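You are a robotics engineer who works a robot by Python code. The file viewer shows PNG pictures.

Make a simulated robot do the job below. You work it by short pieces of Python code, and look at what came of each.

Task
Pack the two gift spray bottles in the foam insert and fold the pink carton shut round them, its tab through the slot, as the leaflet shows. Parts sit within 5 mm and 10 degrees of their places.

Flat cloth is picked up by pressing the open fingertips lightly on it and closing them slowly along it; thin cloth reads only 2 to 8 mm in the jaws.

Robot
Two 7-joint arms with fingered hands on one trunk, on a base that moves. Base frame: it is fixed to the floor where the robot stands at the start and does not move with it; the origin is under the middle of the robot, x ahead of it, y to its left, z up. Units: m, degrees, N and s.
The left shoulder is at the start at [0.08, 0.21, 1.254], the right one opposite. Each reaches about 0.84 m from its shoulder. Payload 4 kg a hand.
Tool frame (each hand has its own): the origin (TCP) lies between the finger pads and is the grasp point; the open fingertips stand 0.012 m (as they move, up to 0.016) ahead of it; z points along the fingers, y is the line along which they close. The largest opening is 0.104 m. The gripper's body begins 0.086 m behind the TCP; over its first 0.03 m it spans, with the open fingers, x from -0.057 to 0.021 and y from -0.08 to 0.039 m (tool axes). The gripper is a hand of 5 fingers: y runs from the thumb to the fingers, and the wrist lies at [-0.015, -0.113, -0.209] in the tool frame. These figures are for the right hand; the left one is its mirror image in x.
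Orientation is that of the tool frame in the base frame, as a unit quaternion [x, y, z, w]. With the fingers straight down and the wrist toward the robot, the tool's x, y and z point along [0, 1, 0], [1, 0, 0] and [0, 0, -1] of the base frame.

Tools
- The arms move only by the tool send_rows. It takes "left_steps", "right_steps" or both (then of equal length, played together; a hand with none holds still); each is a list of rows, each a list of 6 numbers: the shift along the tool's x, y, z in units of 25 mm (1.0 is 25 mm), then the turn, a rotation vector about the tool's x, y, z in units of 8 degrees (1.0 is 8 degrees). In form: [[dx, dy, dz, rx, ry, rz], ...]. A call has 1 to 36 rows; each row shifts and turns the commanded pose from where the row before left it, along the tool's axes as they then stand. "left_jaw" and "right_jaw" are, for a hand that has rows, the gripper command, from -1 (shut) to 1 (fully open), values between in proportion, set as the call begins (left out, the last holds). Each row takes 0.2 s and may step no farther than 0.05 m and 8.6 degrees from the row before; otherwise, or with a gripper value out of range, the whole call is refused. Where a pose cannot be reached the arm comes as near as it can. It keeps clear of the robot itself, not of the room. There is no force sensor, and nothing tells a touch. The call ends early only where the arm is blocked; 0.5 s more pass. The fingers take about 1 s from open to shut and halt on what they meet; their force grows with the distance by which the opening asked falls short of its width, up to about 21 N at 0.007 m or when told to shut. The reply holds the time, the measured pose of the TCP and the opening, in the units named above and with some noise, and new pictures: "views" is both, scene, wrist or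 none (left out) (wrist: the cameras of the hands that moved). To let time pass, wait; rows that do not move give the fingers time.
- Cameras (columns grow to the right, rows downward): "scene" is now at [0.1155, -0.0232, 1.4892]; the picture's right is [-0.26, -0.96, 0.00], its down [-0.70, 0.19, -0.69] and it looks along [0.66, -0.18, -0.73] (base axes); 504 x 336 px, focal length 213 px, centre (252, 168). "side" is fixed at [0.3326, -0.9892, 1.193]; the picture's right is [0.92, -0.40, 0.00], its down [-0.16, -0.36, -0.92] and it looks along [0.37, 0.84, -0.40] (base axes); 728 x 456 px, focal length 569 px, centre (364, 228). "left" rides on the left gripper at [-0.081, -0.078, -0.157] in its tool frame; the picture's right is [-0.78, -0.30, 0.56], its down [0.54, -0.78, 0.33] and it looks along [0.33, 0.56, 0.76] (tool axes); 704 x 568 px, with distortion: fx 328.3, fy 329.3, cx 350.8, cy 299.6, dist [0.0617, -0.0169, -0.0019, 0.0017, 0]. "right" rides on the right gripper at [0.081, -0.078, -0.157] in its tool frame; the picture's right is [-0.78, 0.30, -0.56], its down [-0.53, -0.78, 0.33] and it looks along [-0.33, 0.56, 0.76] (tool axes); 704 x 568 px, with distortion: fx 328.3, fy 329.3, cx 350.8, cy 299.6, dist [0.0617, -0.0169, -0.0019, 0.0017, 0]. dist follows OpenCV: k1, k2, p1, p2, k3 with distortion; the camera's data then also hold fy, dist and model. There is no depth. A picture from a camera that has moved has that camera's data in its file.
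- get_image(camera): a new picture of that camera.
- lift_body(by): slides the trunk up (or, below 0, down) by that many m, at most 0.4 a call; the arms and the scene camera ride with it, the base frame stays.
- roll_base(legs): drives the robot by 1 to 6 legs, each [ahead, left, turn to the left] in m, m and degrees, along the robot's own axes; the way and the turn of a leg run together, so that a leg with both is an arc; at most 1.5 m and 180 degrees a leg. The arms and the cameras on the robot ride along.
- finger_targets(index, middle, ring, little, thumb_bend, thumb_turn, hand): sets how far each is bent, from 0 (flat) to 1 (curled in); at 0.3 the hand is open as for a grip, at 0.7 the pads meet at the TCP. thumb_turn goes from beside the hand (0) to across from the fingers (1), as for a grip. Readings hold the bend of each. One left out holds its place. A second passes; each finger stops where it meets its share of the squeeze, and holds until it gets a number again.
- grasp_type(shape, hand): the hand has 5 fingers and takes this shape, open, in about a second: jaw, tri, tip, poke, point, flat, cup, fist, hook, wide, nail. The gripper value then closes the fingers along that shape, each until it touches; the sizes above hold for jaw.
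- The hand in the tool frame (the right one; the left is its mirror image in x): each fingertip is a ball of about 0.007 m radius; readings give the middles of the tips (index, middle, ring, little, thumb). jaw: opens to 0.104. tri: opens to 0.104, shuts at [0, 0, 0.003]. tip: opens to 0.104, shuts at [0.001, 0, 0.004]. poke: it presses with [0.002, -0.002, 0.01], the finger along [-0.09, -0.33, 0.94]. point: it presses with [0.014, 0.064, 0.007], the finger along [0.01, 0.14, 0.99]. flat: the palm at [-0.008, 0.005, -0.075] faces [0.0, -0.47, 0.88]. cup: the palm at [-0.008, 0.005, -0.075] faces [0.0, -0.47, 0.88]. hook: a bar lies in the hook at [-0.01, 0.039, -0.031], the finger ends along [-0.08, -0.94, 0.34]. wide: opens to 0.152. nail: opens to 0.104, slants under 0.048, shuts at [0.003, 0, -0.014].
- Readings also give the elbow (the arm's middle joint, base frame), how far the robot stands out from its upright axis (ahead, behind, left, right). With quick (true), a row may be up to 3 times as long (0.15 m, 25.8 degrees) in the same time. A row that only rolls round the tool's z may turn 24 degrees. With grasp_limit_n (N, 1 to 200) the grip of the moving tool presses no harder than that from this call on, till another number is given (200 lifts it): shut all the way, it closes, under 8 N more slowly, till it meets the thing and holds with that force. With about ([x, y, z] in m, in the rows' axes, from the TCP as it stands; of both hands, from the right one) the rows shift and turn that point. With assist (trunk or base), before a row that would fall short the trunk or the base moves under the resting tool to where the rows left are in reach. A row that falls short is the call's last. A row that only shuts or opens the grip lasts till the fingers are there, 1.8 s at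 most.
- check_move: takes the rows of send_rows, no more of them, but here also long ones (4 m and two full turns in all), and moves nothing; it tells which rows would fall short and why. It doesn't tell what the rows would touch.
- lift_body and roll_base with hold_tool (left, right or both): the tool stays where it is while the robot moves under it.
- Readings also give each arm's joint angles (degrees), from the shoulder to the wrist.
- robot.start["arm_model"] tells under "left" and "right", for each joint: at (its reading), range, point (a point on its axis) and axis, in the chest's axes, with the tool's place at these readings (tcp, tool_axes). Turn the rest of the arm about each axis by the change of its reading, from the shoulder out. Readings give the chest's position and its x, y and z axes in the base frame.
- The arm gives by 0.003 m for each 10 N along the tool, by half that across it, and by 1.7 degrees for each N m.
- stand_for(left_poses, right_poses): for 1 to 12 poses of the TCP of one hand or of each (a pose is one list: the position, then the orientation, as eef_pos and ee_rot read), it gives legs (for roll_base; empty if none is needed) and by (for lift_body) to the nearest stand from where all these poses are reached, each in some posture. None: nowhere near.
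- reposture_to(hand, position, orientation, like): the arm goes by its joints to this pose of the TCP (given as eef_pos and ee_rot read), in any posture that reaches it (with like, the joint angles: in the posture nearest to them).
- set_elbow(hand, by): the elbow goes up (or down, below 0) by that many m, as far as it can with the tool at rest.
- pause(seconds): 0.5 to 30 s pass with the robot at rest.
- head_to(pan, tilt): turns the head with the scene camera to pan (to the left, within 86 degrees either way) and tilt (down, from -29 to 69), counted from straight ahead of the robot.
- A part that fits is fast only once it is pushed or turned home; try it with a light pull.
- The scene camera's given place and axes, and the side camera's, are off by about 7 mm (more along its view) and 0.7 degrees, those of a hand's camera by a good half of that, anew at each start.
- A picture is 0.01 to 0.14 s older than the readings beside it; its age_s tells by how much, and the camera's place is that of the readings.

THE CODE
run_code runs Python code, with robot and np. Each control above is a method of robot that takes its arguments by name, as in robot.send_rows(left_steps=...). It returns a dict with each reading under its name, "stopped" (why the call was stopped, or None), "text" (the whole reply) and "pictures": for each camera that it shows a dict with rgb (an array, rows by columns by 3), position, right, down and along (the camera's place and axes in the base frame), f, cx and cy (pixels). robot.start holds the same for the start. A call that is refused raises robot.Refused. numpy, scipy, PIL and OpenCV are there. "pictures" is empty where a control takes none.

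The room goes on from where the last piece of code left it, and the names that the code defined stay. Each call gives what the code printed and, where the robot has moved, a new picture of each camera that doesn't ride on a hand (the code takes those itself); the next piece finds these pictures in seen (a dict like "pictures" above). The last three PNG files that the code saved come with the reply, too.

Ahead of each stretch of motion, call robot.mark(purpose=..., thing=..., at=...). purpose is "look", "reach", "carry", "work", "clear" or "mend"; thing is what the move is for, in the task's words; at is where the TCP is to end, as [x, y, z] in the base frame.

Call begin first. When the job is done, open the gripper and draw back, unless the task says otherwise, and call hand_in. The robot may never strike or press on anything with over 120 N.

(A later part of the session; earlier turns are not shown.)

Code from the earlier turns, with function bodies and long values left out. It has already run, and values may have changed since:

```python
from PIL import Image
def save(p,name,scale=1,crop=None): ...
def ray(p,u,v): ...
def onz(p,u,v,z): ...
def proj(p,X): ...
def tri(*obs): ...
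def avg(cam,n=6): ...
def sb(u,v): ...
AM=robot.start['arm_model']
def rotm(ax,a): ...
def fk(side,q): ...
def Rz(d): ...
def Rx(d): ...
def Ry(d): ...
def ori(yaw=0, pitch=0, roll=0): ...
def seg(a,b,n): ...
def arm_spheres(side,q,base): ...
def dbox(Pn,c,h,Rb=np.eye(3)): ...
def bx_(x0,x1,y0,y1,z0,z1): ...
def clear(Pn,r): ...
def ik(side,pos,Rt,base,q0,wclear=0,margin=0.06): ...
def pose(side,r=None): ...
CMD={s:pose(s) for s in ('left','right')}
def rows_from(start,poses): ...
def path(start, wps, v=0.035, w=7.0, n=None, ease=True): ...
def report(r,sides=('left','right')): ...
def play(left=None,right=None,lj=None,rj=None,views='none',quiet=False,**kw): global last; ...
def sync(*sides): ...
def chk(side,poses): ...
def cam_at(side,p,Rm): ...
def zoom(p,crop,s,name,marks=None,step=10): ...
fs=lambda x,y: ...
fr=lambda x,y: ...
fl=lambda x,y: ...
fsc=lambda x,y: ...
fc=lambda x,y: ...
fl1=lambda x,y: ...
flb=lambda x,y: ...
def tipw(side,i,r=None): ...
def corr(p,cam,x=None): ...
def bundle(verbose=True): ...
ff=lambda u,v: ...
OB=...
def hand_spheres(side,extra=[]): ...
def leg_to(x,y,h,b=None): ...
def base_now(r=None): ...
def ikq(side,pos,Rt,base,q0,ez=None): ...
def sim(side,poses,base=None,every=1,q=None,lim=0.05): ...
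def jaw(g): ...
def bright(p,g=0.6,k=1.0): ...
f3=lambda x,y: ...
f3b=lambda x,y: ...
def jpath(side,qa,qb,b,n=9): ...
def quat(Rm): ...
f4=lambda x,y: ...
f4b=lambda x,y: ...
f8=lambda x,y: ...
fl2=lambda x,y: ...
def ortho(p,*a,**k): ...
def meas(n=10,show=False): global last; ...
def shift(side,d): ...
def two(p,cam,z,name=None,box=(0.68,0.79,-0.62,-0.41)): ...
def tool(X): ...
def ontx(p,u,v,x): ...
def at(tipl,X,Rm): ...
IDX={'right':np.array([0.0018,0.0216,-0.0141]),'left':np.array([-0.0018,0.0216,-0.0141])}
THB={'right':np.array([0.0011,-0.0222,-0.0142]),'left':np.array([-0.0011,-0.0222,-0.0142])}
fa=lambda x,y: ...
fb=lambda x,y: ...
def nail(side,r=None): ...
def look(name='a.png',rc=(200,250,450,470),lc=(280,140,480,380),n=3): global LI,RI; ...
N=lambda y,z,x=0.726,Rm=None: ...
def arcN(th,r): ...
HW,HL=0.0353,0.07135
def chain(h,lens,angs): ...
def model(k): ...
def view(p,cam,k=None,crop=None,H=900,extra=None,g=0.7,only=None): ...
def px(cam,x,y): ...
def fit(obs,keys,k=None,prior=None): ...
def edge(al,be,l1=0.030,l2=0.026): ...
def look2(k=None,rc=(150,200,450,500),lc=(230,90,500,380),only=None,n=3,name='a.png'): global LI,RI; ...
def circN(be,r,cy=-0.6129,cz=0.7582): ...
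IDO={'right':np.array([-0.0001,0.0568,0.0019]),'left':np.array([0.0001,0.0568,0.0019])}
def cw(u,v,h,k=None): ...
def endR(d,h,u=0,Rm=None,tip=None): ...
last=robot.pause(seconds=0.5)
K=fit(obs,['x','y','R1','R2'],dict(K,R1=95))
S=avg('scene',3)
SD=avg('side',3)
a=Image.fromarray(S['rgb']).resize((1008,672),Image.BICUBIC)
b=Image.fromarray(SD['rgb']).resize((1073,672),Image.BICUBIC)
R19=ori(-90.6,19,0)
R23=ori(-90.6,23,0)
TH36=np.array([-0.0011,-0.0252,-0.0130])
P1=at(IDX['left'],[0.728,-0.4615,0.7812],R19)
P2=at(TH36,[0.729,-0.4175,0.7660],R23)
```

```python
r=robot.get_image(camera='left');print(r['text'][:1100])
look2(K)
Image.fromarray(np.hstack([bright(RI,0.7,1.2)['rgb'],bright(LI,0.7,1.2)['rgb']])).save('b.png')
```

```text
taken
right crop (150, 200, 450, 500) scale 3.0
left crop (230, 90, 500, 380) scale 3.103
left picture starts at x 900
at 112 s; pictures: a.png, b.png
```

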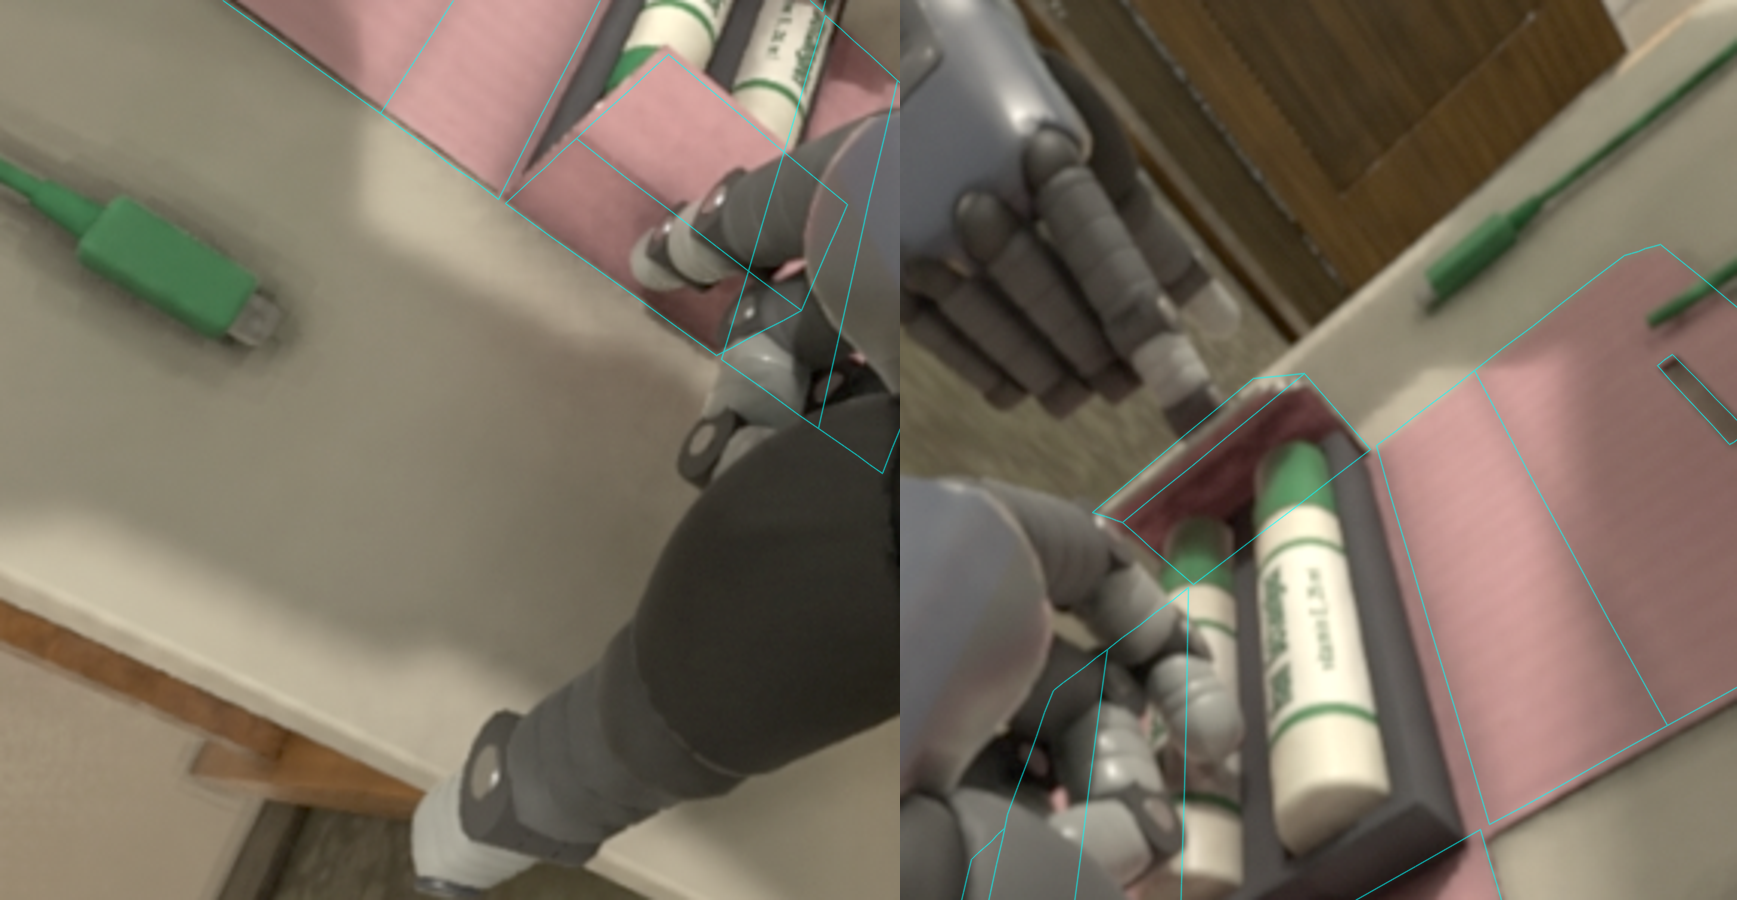

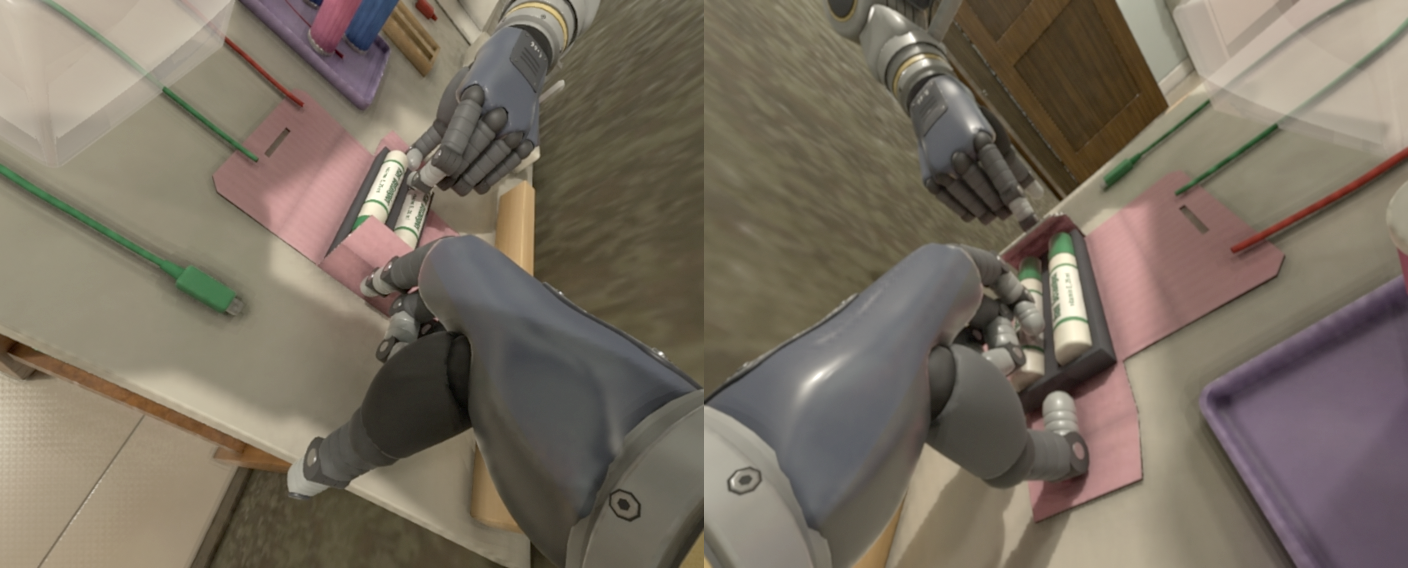

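```python
PL=(CMD['left'][0]+[0,0,0.002],CMD['left'][1])
Pr=endR(-7.5,23.3)
robot.mark(purpose='work',thing='pink carton: right end wall',at=list(map(float,Pr[0])))
play(left=path(CMD['left'],[PL],n=2),right=path(CMD['right'],[Pr],n=4))
print(tipw('left',0),tipw('left',4),tipw('right',0),last['left_fingertips'][0],last['left_fingertips'][4],last['right_fingertips'][0])
import time;time.sleep(1.0)
look2(dict(K,R1=120))
```

```text
t 113.8 stopped None
left [ 0.7307 -0.4453  0.7697] err [0.9 0.5 3.8] [ 0.6 -0.3  0.1] gap 0.0365 q [-15.6, 41.1, -1.9, 33.8, 63.8, -70.2, -96.8]
right [ 0.7266 -0.6306  0.7868] err [ 0.6 -2.1  0.9] [ 0.2  0.1 -0.2] gap 0.0964 q [44.3, 45.5, -46.2, 50.6, 67.8, -91.6, -98.2]
[ 0.7284 -0.4633  0.793 ] [ 0.73   -0.4155  0.7739] [ 0.7269 -0.573   0.7851] [-0.002, 0.0255, -0.0147] [-0.0009, -0.026, -0.0152] [0.0005, 0.0576, 0.0019]
right crop (150, 200, 450, 500) scale 3.0
left crop (230, 90, 500, 380) scale 3.103
left picture starts at x 900
at 116 s; pictures: scene, side, a.png
```

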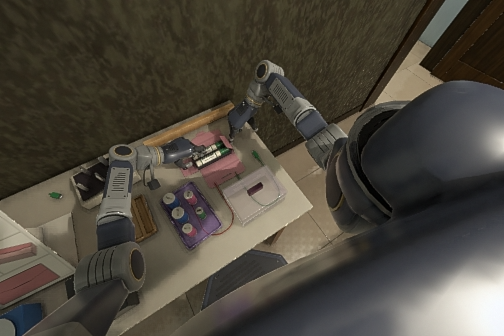

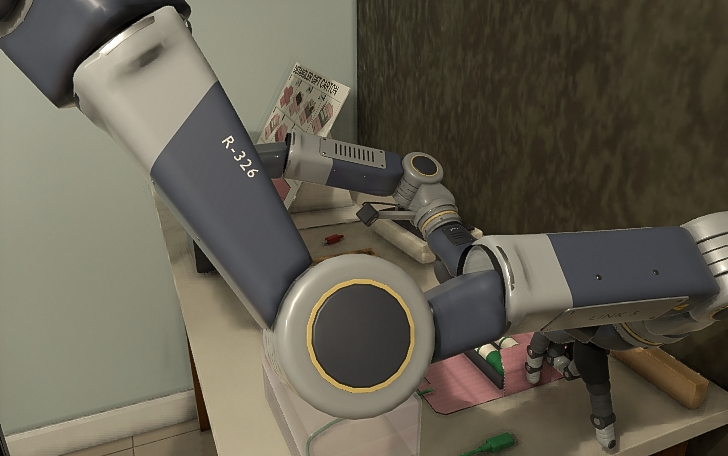

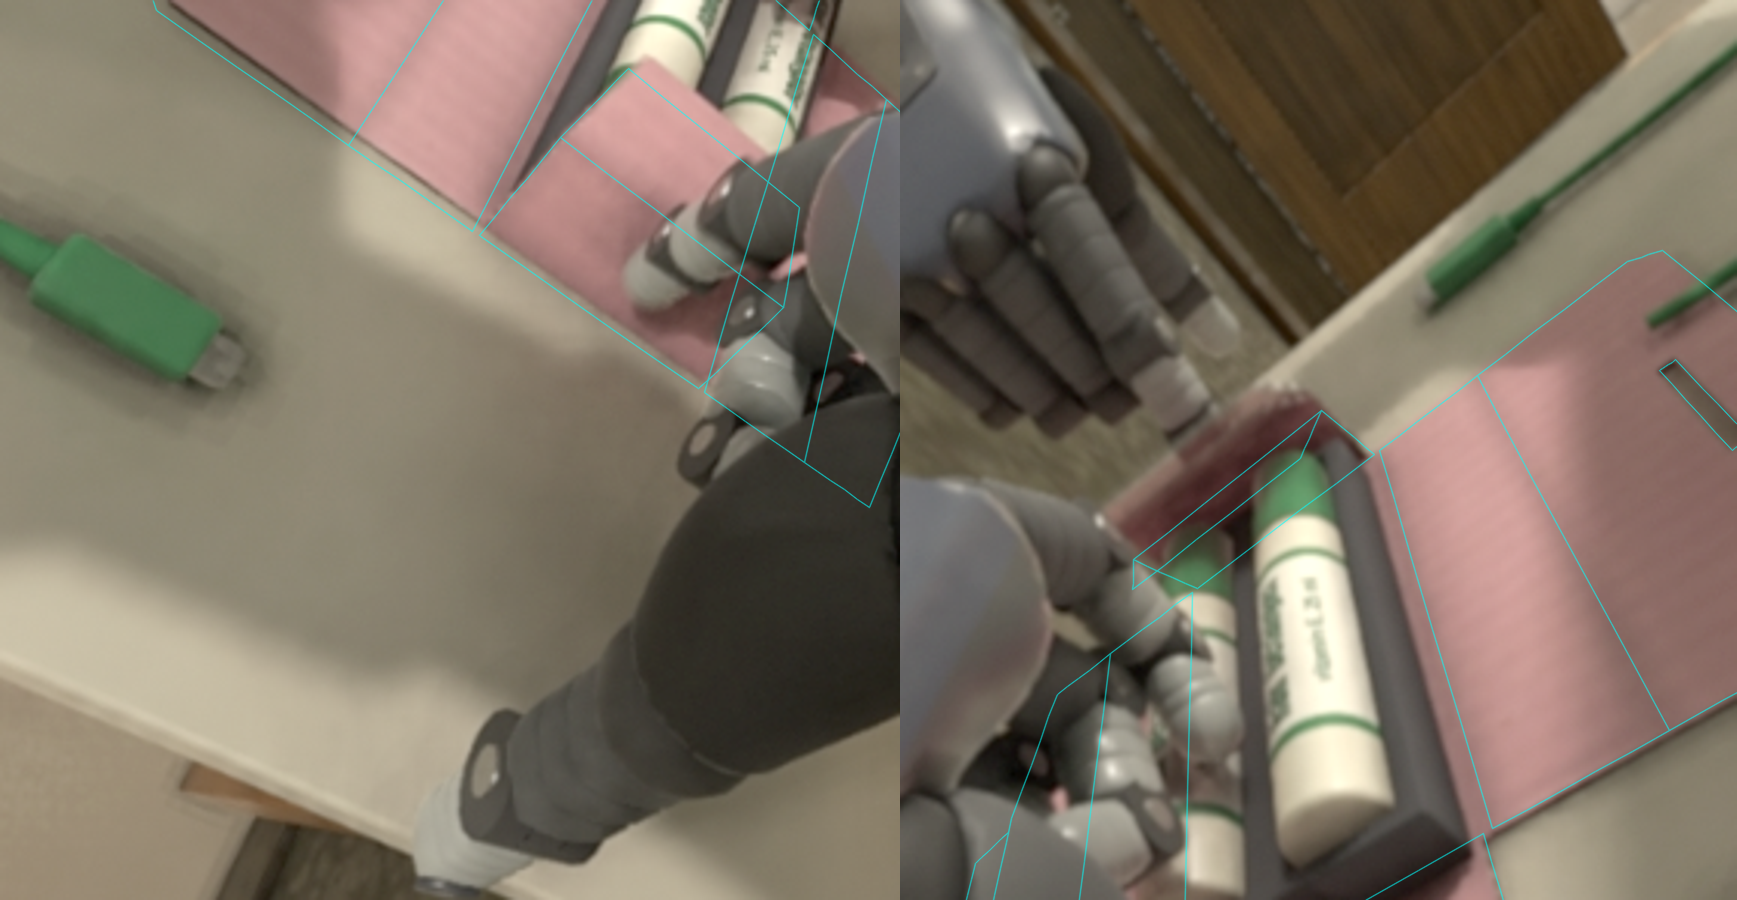

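```python
look2(dict(K,R1=108),rc=(280,200,440,360),lc=(280,190,420,330))
Image.fromarray(view(avg('side',3),'side',dict(K,R1=108),(440,320,600,440),H=700)).save('b.png')
```

```text
right crop (280, 200, 440, 360) scale 5.625
left crop (280, 190, 420, 330) scale 6.429
left picture starts at x 900
side crop (440, 320, 600, 440) scale 5.833
at 117 s; pictures: a.png, b.png
```

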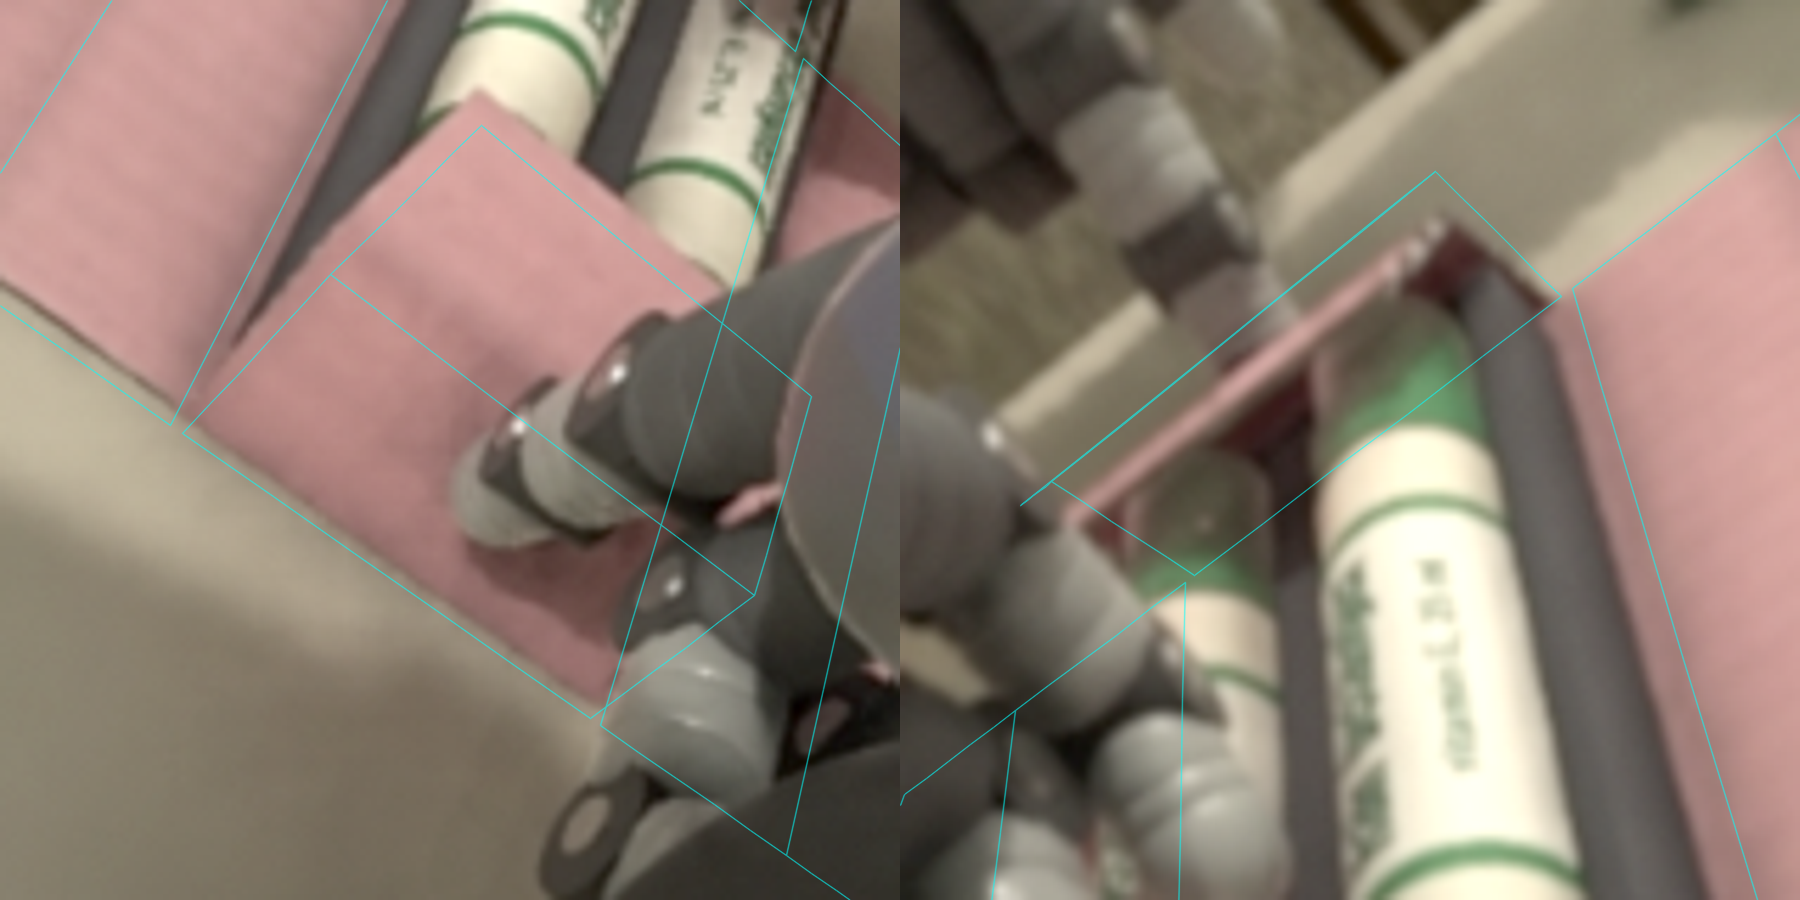

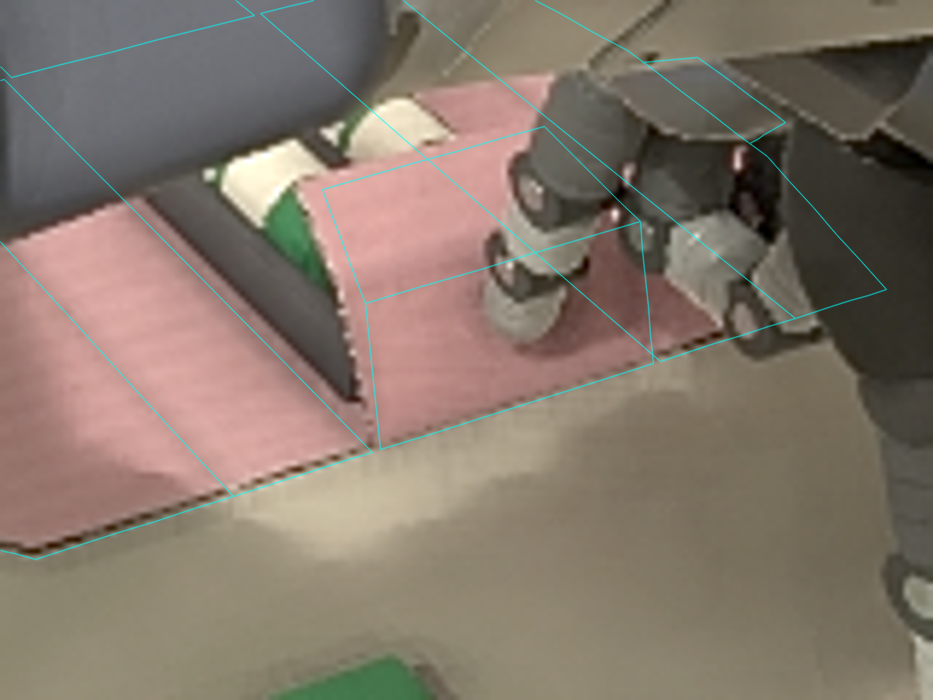

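```python
obs=[('R2n',px('right',477,90)),('R0n',px('right',194,414)),('R1n',px('left',537,222)),('R2n',px('left',496,270)),('R0n',px('left',660,312)),('R2n',px('side',305,182)),('R0n',px('side',378,445))]
k=fit(obs,['y','R1','R2'],dict(K,R1=112))
```

```text
{'y': -0.5024, 'R1': 118.2724, 'R2': 43.2106} res px [ 1.2  1.  -0.7  0.4  2.2 -2.1 -2.   1.7  0.6 -1.1 -1.4 -0.3 -1.1 -0.7]
at 117 s; pictures: none, as the robot has not moved
```

```python
P0=endR(-11,23.3)
wp=[endR(2,25),endR(13,29),endR(13,39),endR(7,50)]
rows=path(CMD['right'],[P0],n=2)+[P0]+path(P0,wp,v=0.012)
print(len(rows))
robot.mark(purpose='work',thing='pink carton: right end wall',at=list(map(float,wp[-1][0])))
play(right=rows)
print(tipw('right',0),last['right_fingertips'][0],last['right_fingertips'][4])
time.sleep(0.5)
look2(dict(K,R1=80,y=-0.503),rc=(250,200,450,400),lc=(270,170,430,330))
Image.fromarray(view(avg('side',3),'side',dict(K,R1=80,y=-0.503),(440,320,600,440),H=700)).save('b.png')
```

```text
9
t 118.9 stopped None
right [ 0.7257 -0.642   0.8125] err [-0.   1.  -0.1] [-0.1 -0.2 -0.2] gap 0.1038 q [46.3, 46.7, -45.1, 54.0, 67.8, -95.4, -96.5]
[ 0.7268 -0.5841  0.8103] [-0.0003, 0.0579, 0.0021] [-0.0002, -0.0596, 0.0022]
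right crop (250, 200, 450, 400) scale 4.5
left crop (270, 170, 430, 330) scale 5.625
left picture starts at x 900
side crop (440, 320, 600, 440) scale 5.833
at 119 s; pictures: scene, side, a.png, b.png
```

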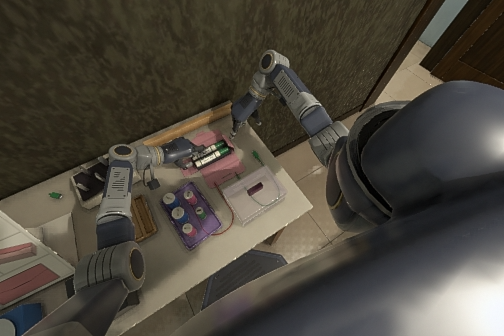

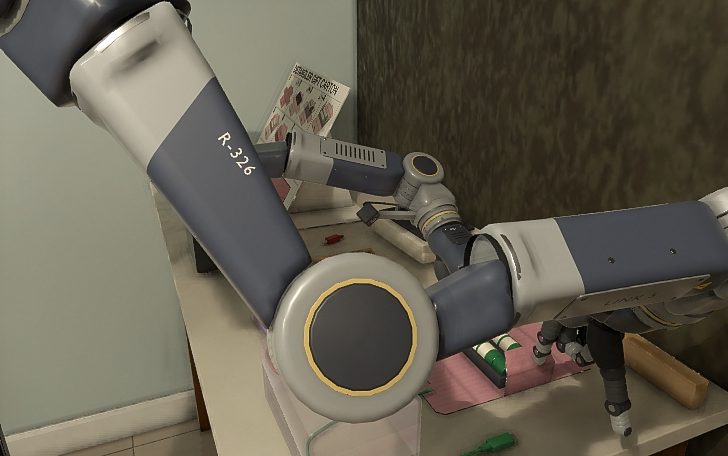

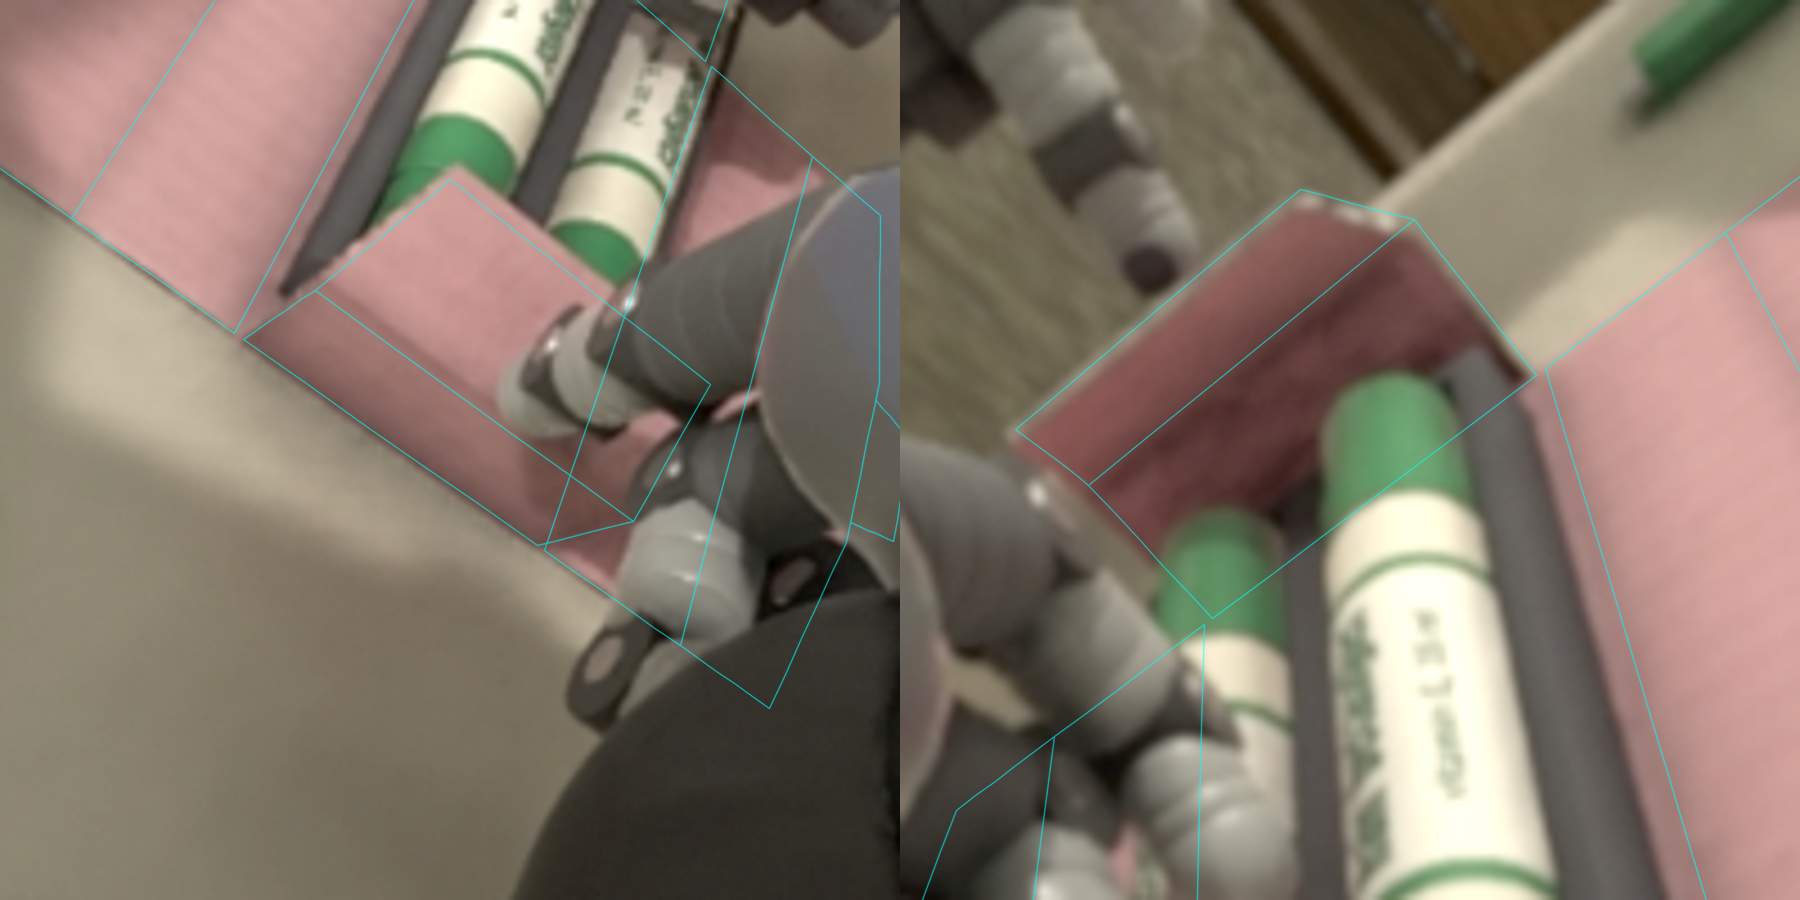

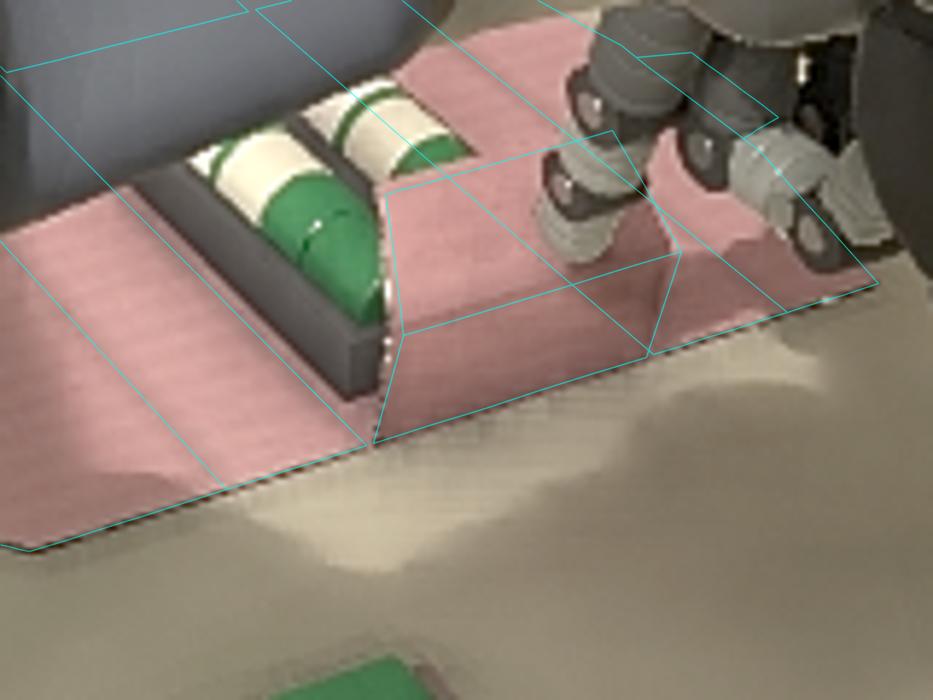

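```python
obs=[('R2n',px('right',456,166)),('R1n',px('right',336,268)),('R0n',px('right',243,339)),('R1n',px('left',508,226)),('R2n',px('left',398,200)),('R2f',px('left',110,437)),('R0n',px('left',632,378)),('R2n',px('side',380,180)),('R1n',px('side',388,320)),('R0n',px('side',374,443)),('R1f',px('side',668,243))]
k=fit(obs,['y','R1','R2'],dict(K,R1=85,y=-0.503))
K=k
def ballpath(states,s0,r=7.5,l1=30):
    out=[];f0=sum(states[0])
    for al,be in states:
        a,f=np.radians(al),np.radians(al+be);s=s0-r*np.radians(al+be-f0)
        out.append((l1*np.cos(a)+s*np.cos(f)+r*np.sin(f),l1*np.sin(a)+s*np.sin(f)-r*np.cos(f)))
    return np.array(out)
st=[(K['R1'],K['R2']),(98,58),(103,69),(99,84),(87,98),(75,110),(60,125)]
print(ballpath(st,22).round(1))
```

```text
{'y': -0.503, 'R1': 87.619, 'R2': 42.6928} res px [ 0.9 -1.1 -2.3  0.6 -0.1 -0.   1.1  0.3 -0.1 -0.8 -0.   0.2  0.7 -0.6 -1.   0.3  0.6  0.3 -0.1 -0.   0.  -0.8]
[[ -7.3  51.6]
 [-18.2  44.1]
 [-22.1  39. ]
 [-20.2  36.3]
 [-13.9  36.1]
 [ -7.7  35.2]
 [ -0.4  32.2]]
at 119 s; pictures: none, as the robot has not moved
```

```python
IDO['right']=np.array([0.0,0.0582,0.002])
wp=[endR(-7,50.5),endR(-17.5,43.5),endR(-21.5,38.5),endR(-20,35.3)]
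rows=path(CMD['right'],wp,v=0.007)
print(len(rows))
robot.mark(purpose='work',thing='pink carton: right end flap',at=list(map(float,wp[-1][0])))
play(right=rows)
print(tipw('right',0),last['right_fingertips'][0],last['right_fingertips'][4])
time.sleep(0.3)
k=dict(K,R1=99,R2=85)
look2(k,rc=(250,200,450,400),lc=(270,170,430,330))
Image.fromarray(view(avg('side',3),'side',k,(440,320,600,440),H=700)).save('b.png')
```

```text
8
t 120.9 stopped None
right [ 0.7263 -0.6128  0.7988] err [ 0.3 -0.2  0.9] [ 0.1 -0.1 -0.1] gap 0.1042 q [43.7, 44.2, -45.3, 55.1, 66.7, -92.5, -94.6]
[ 0.7272 -0.5539  0.7975] [-0.0002, 0.0589, 0.0014] [-0.0002, -0.0596, 0.0022]
right crop (250, 200, 450, 400) scale 4.5
left crop (270, 170, 430, 330) scale 5.625
left picture starts at x 900
side crop (440, 320, 600, 440) scale 5.833
at 121 s; pictures: scene, side, a.png, b.png
```

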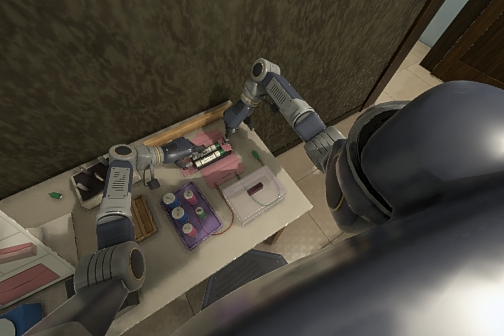

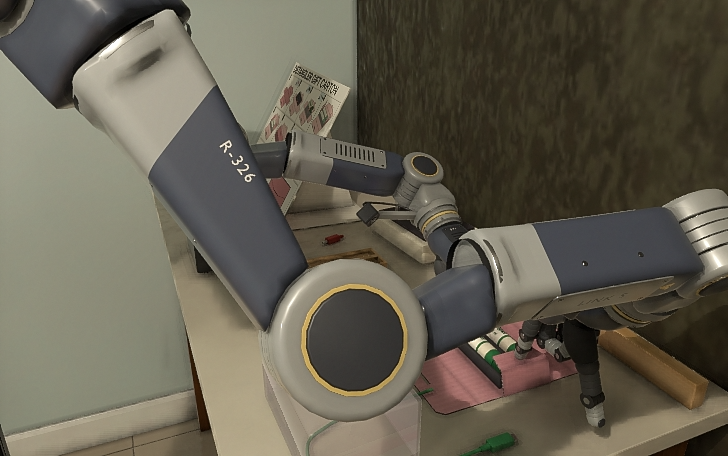

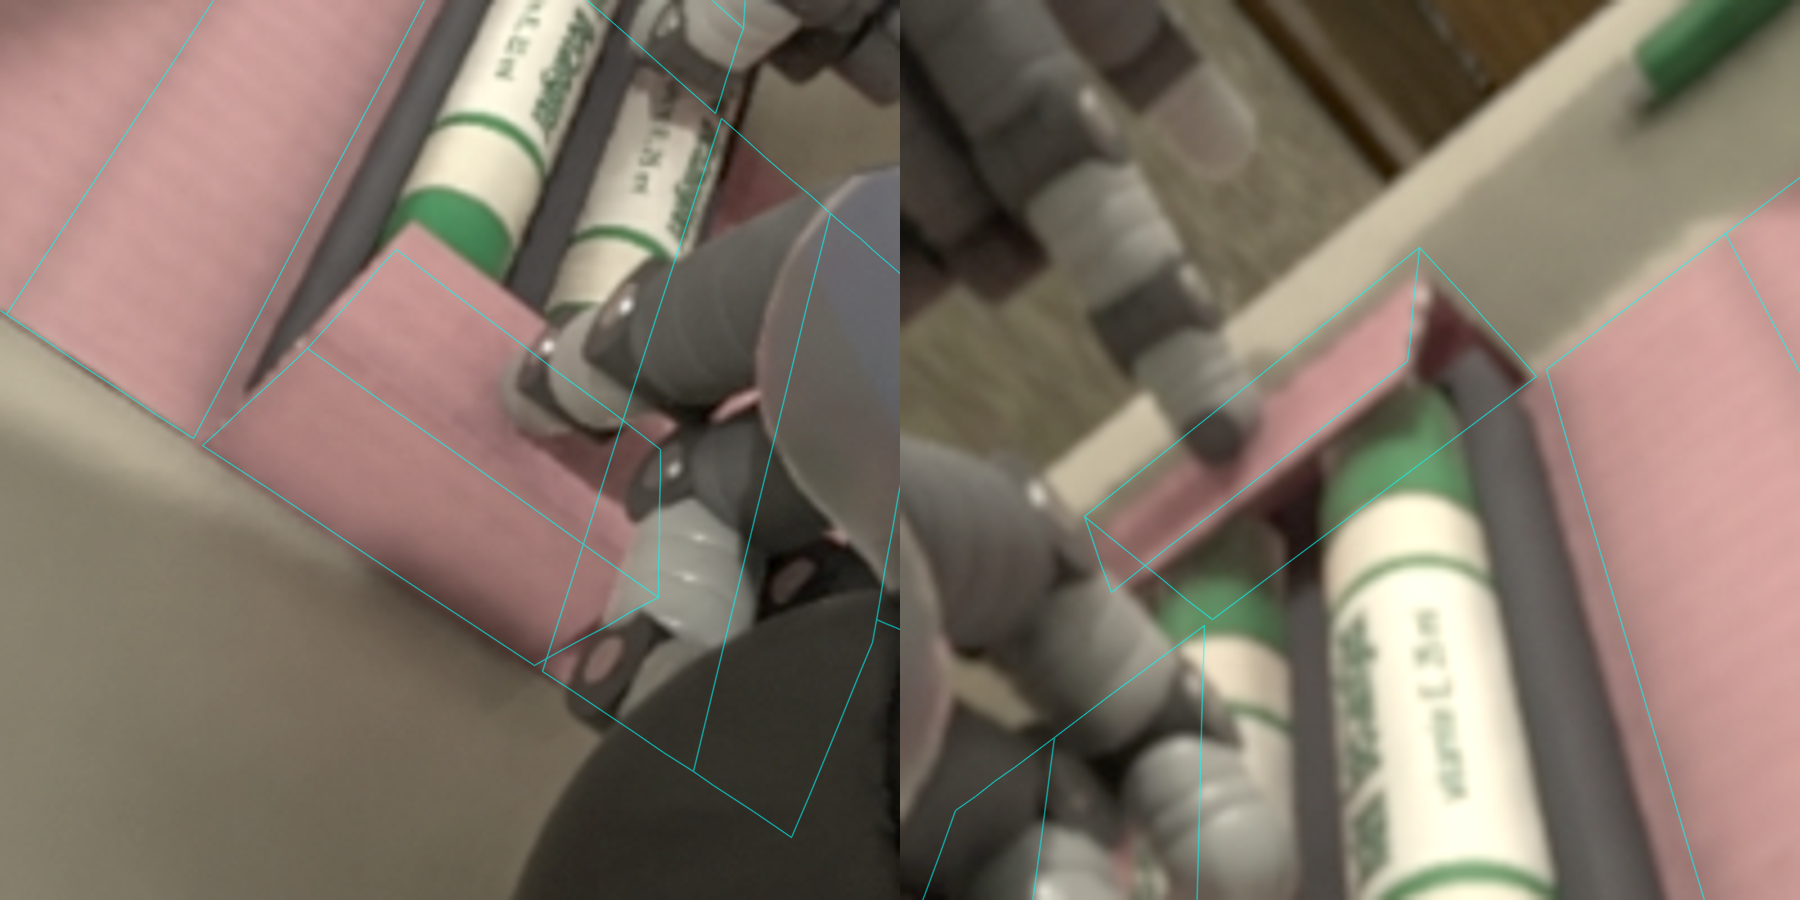

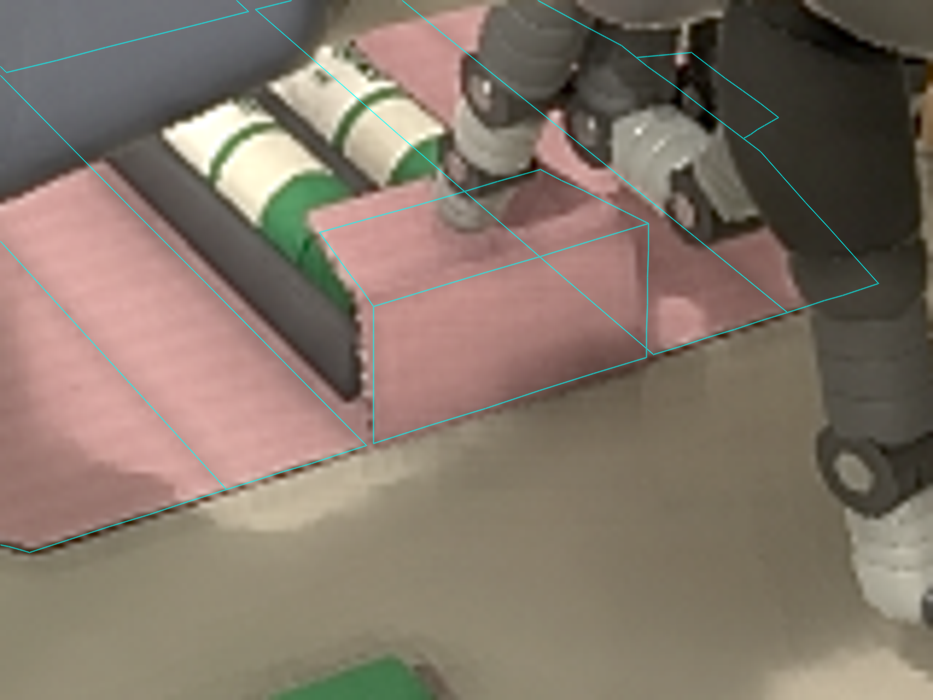

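```python
obs=[('R2n',px('right',411,221)),('R1n',px('right',297,340)),('R1n',px('left',522,284)),('R2n',px('left',514,368)),('R2n',px('side',309,212)),('R1n',px('side',360,298))]
k=fit(obs,['R1','R2'],dict(K,R1=105,R2=75))
b=tipw('right',0);d=(-(b[1]-K['y'])-HL)*1e3;h=(b[2]-K['z'])*1e3
a,f=np.radians(k['R1']),np.radians(k['R1']+k['R2']);v=np.array([d-30*np.cos(a),h-30*np.sin(a)])
s=v@[np.cos(f),np.sin(f)];r=v@[np.sin(f),-np.cos(f)];print(d,h,s,r)
st=[(k['R1'],k['R2']),(97,86),(86,99),(74,111),(60,125)]
print(ballpath(st,s,r).round(1))
```

```text
{'R1': 107.4183, 'R2': 71.667} res px [-0.3  1.   4.  -2.6  0.7 -3.6 -1.8  0.2 -0.3  0.6 -0.2 -0.1]
-20.462706691394356 36.9189054815916 11.613297767474084 8.110196955775178
[[-20.5  36.9]
 [-15.1  37.3]
 [ -9.3  37.1]
 [ -3.2  36. ]
 [  3.6  33.1]]
at 121 s; pictures: none, as the robot has not moved
```

```python
wp=[endR(-14.5,35.6),endR(-8.8,35.4),endR(-2.7,34.3)]
rows=path(CMD['right'],wp,v=0.005)
robot.mark(purpose='work',thing='pink carton: right end flap',at=list(map(float,wp[-1][0])))
play(right=rows)
print(tipw('right',0),last['right_fingertips'][0],last['right_fingertips'][4])
time.sleep(0.3)
k=dict(K,R1=74,R2=113)
look2(k,rc=(250,200,450,400),lc=(270,170,430,330))
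Image.fromarray(view(avg('side',3),'side',k,(440,320,600,440),H=700)).save('b.png')
```

```text
t 122.5 stopped None
right [ 0.7252 -0.6307  0.7979] err [-0.4 -0.9  1. ] [ 0.1 -0.1 -0.1] gap 0.097 q [44.7, 45.2, -44.8, 53.1, 66.8, -93.3, -97.0]
[ 0.7255 -0.5698  0.7967] [0.0004, 0.0609, 0.0013] [0.0001, -0.0589, 0.0021]
right crop (250, 200, 450, 400) scale 4.5
left crop (270, 170, 430, 330) scale 5.625
left picture starts at x 900
side crop (440, 320, 600, 440) scale 5.833
at 123 s; pictures: scene, side, a.png, b.png
```

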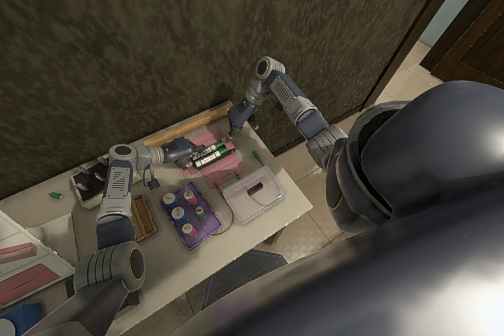

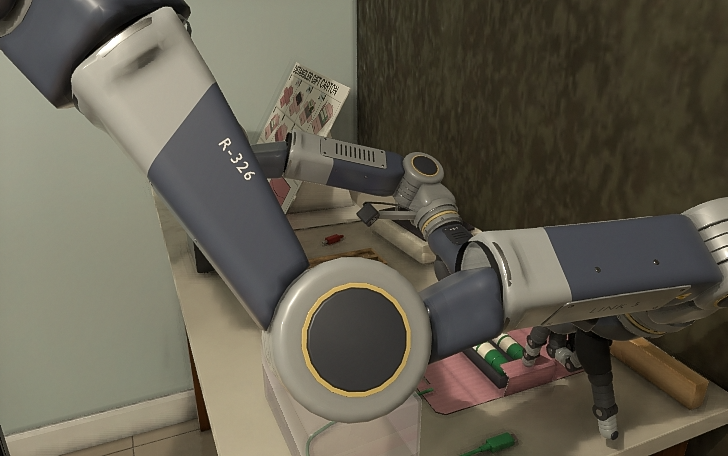

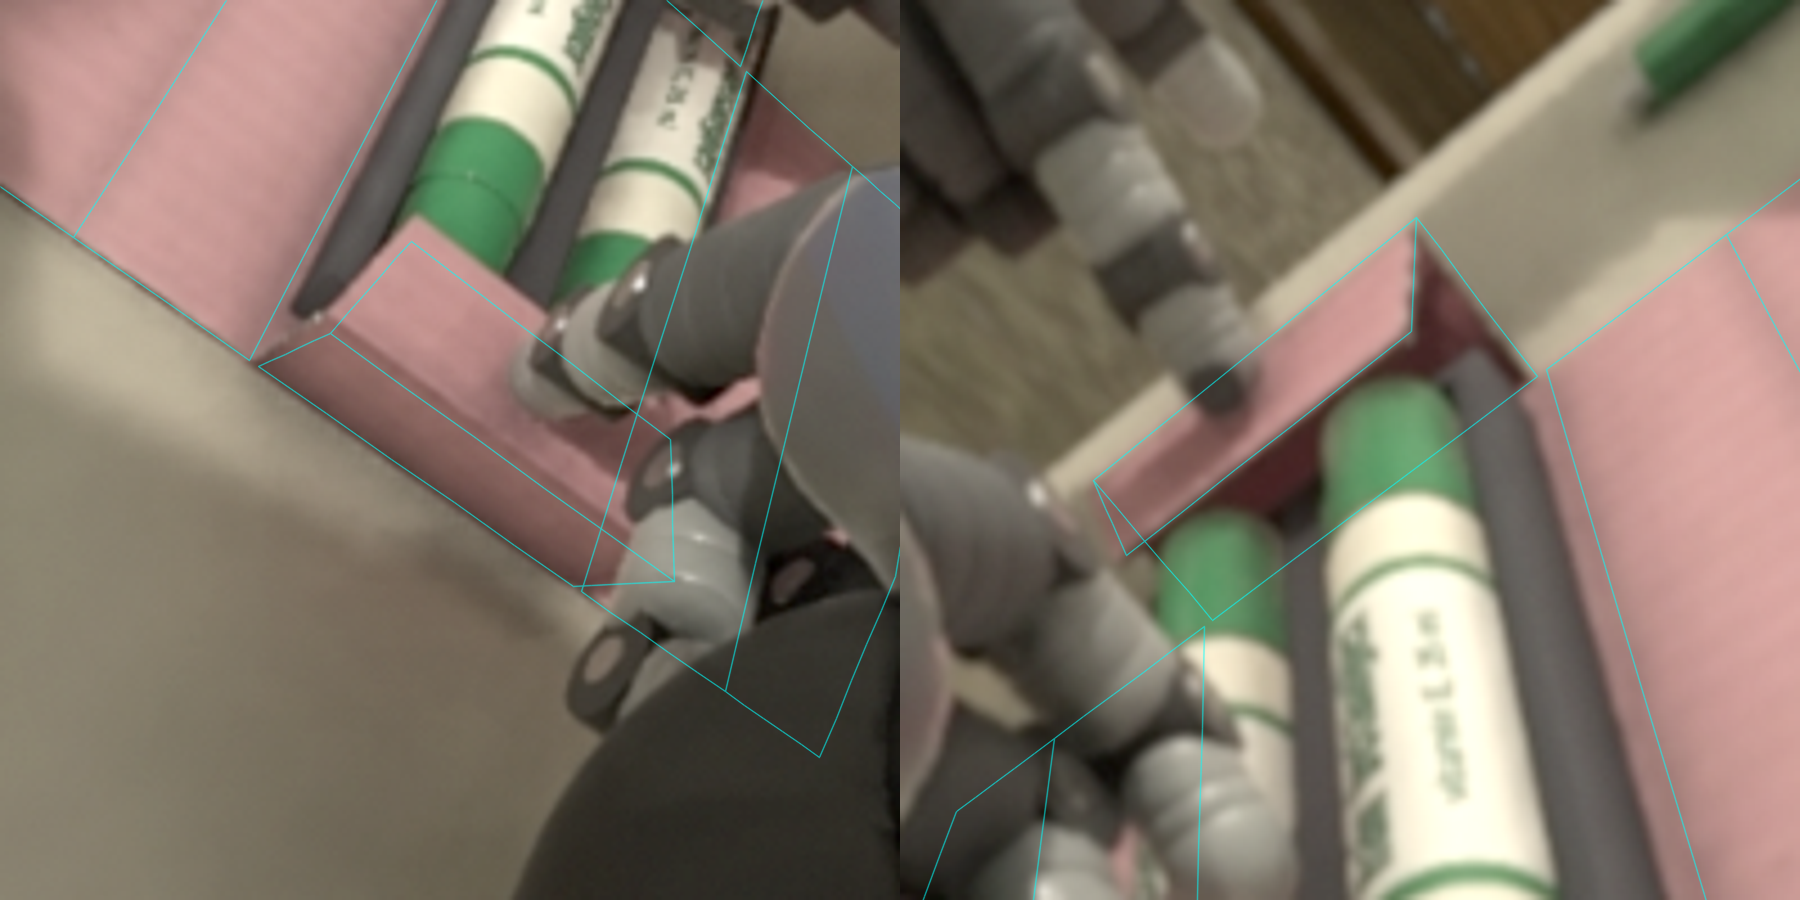

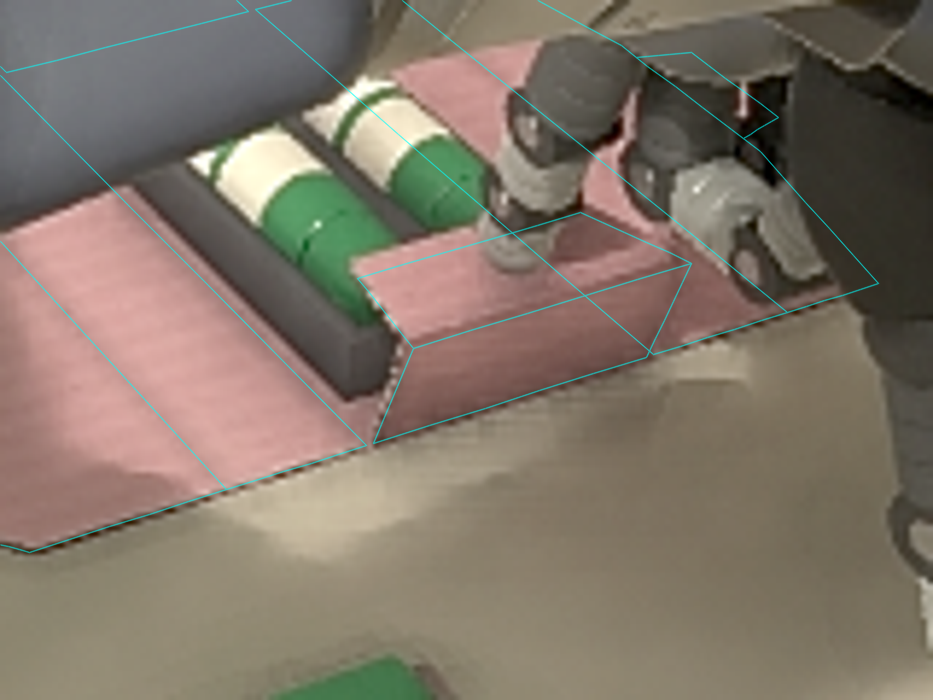

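```python
obs=[('R2n',px('right',416,215)),('R1n',px('right',322,317)),('R1n',px('left',513,230)),('R2n',px('left',502,318)),('R2n',px('side',351,258)),('R1n',px('side',406,341))]
k=fit(obs,['R1','R2'],dict(K,R1=78,R2=103))
def contact(k,b):
    d=(-(b[1]-K['y'])-HL)*1e3;h=(b[2]-K['z'])*1e3
    a,f=np.radians(k['R1']),np.radians(k['R1']+k['R2']);v=np.array([d-30*np.cos(a),h-30*np.sin(a)])
    return d,h,v@[np.cos(f),np.sin(f)],v@[np.sin(f),-np.cos(f)]
d,h,s,r=contact(k,tipw('right',0));print(d,h,s,r)
bp=ballpath([(k['R1'],k['R2']),(70,115),(61,127)],s,r);print(bp.round(1))
off=np.array([-2.7,34.3])-bp[0]
wp=[endR(*(p+off)) for p in bp[1:]]
rows=path(CMD['right'],wp,v=0.005)
robot.mark(purpose='work',thing='pink carton: right end flap',at=list(map(float,wp[-1][0])))
play(right=rows)
print(tipw('right',0),last['right_fingertips'][0],last['right_fingertips'][4])
time.sleep(0.3)
k=dict(K,R1=61,R2=127)
look2(k,rc=(250,200,450,400),lc=(270,170,430,330))
Image.fromarray(view(avg('side',3),'side',k,(440,320,600,440),H=700)).save('b.png')
```

```text
{'R1': 77.8166, 'R2': 103.8097} res px [ 2.1  1.7  3.2  1.   0.4 -1.9 -0.6  0.9  0.2  0.3  0.2 -0.2]
-4.569560830937042 36.121736174025365 10.703492965706367 7.104054003578981
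[[-4.6 36.1]
 [-0.6 34.4]
 [ 3.7 31.9]]
t 124.3 stopped None
right [ 0.7266 -0.6393  0.7925] err [ 1.2 -1.1 -0.2] [-0.  -0.1 -0.1] gap 0.0949 q [45.7, 46.1, -46.7, 51.1, 68.4, -92.5, -98.5]
[ 0.7275 -0.5853  0.7896] [-0.0002, 0.054, 0.0029] [0.0, -0.0598, 0.0021]
right crop (250, 200, 450, 400) scale 4.5
left crop (270, 170, 430, 330) scale 5.625
left picture starts at x 900
side crop (440, 320, 600, 440) scale 5.833
at 127 s; pictures: scene, side, a.png, b.png
```

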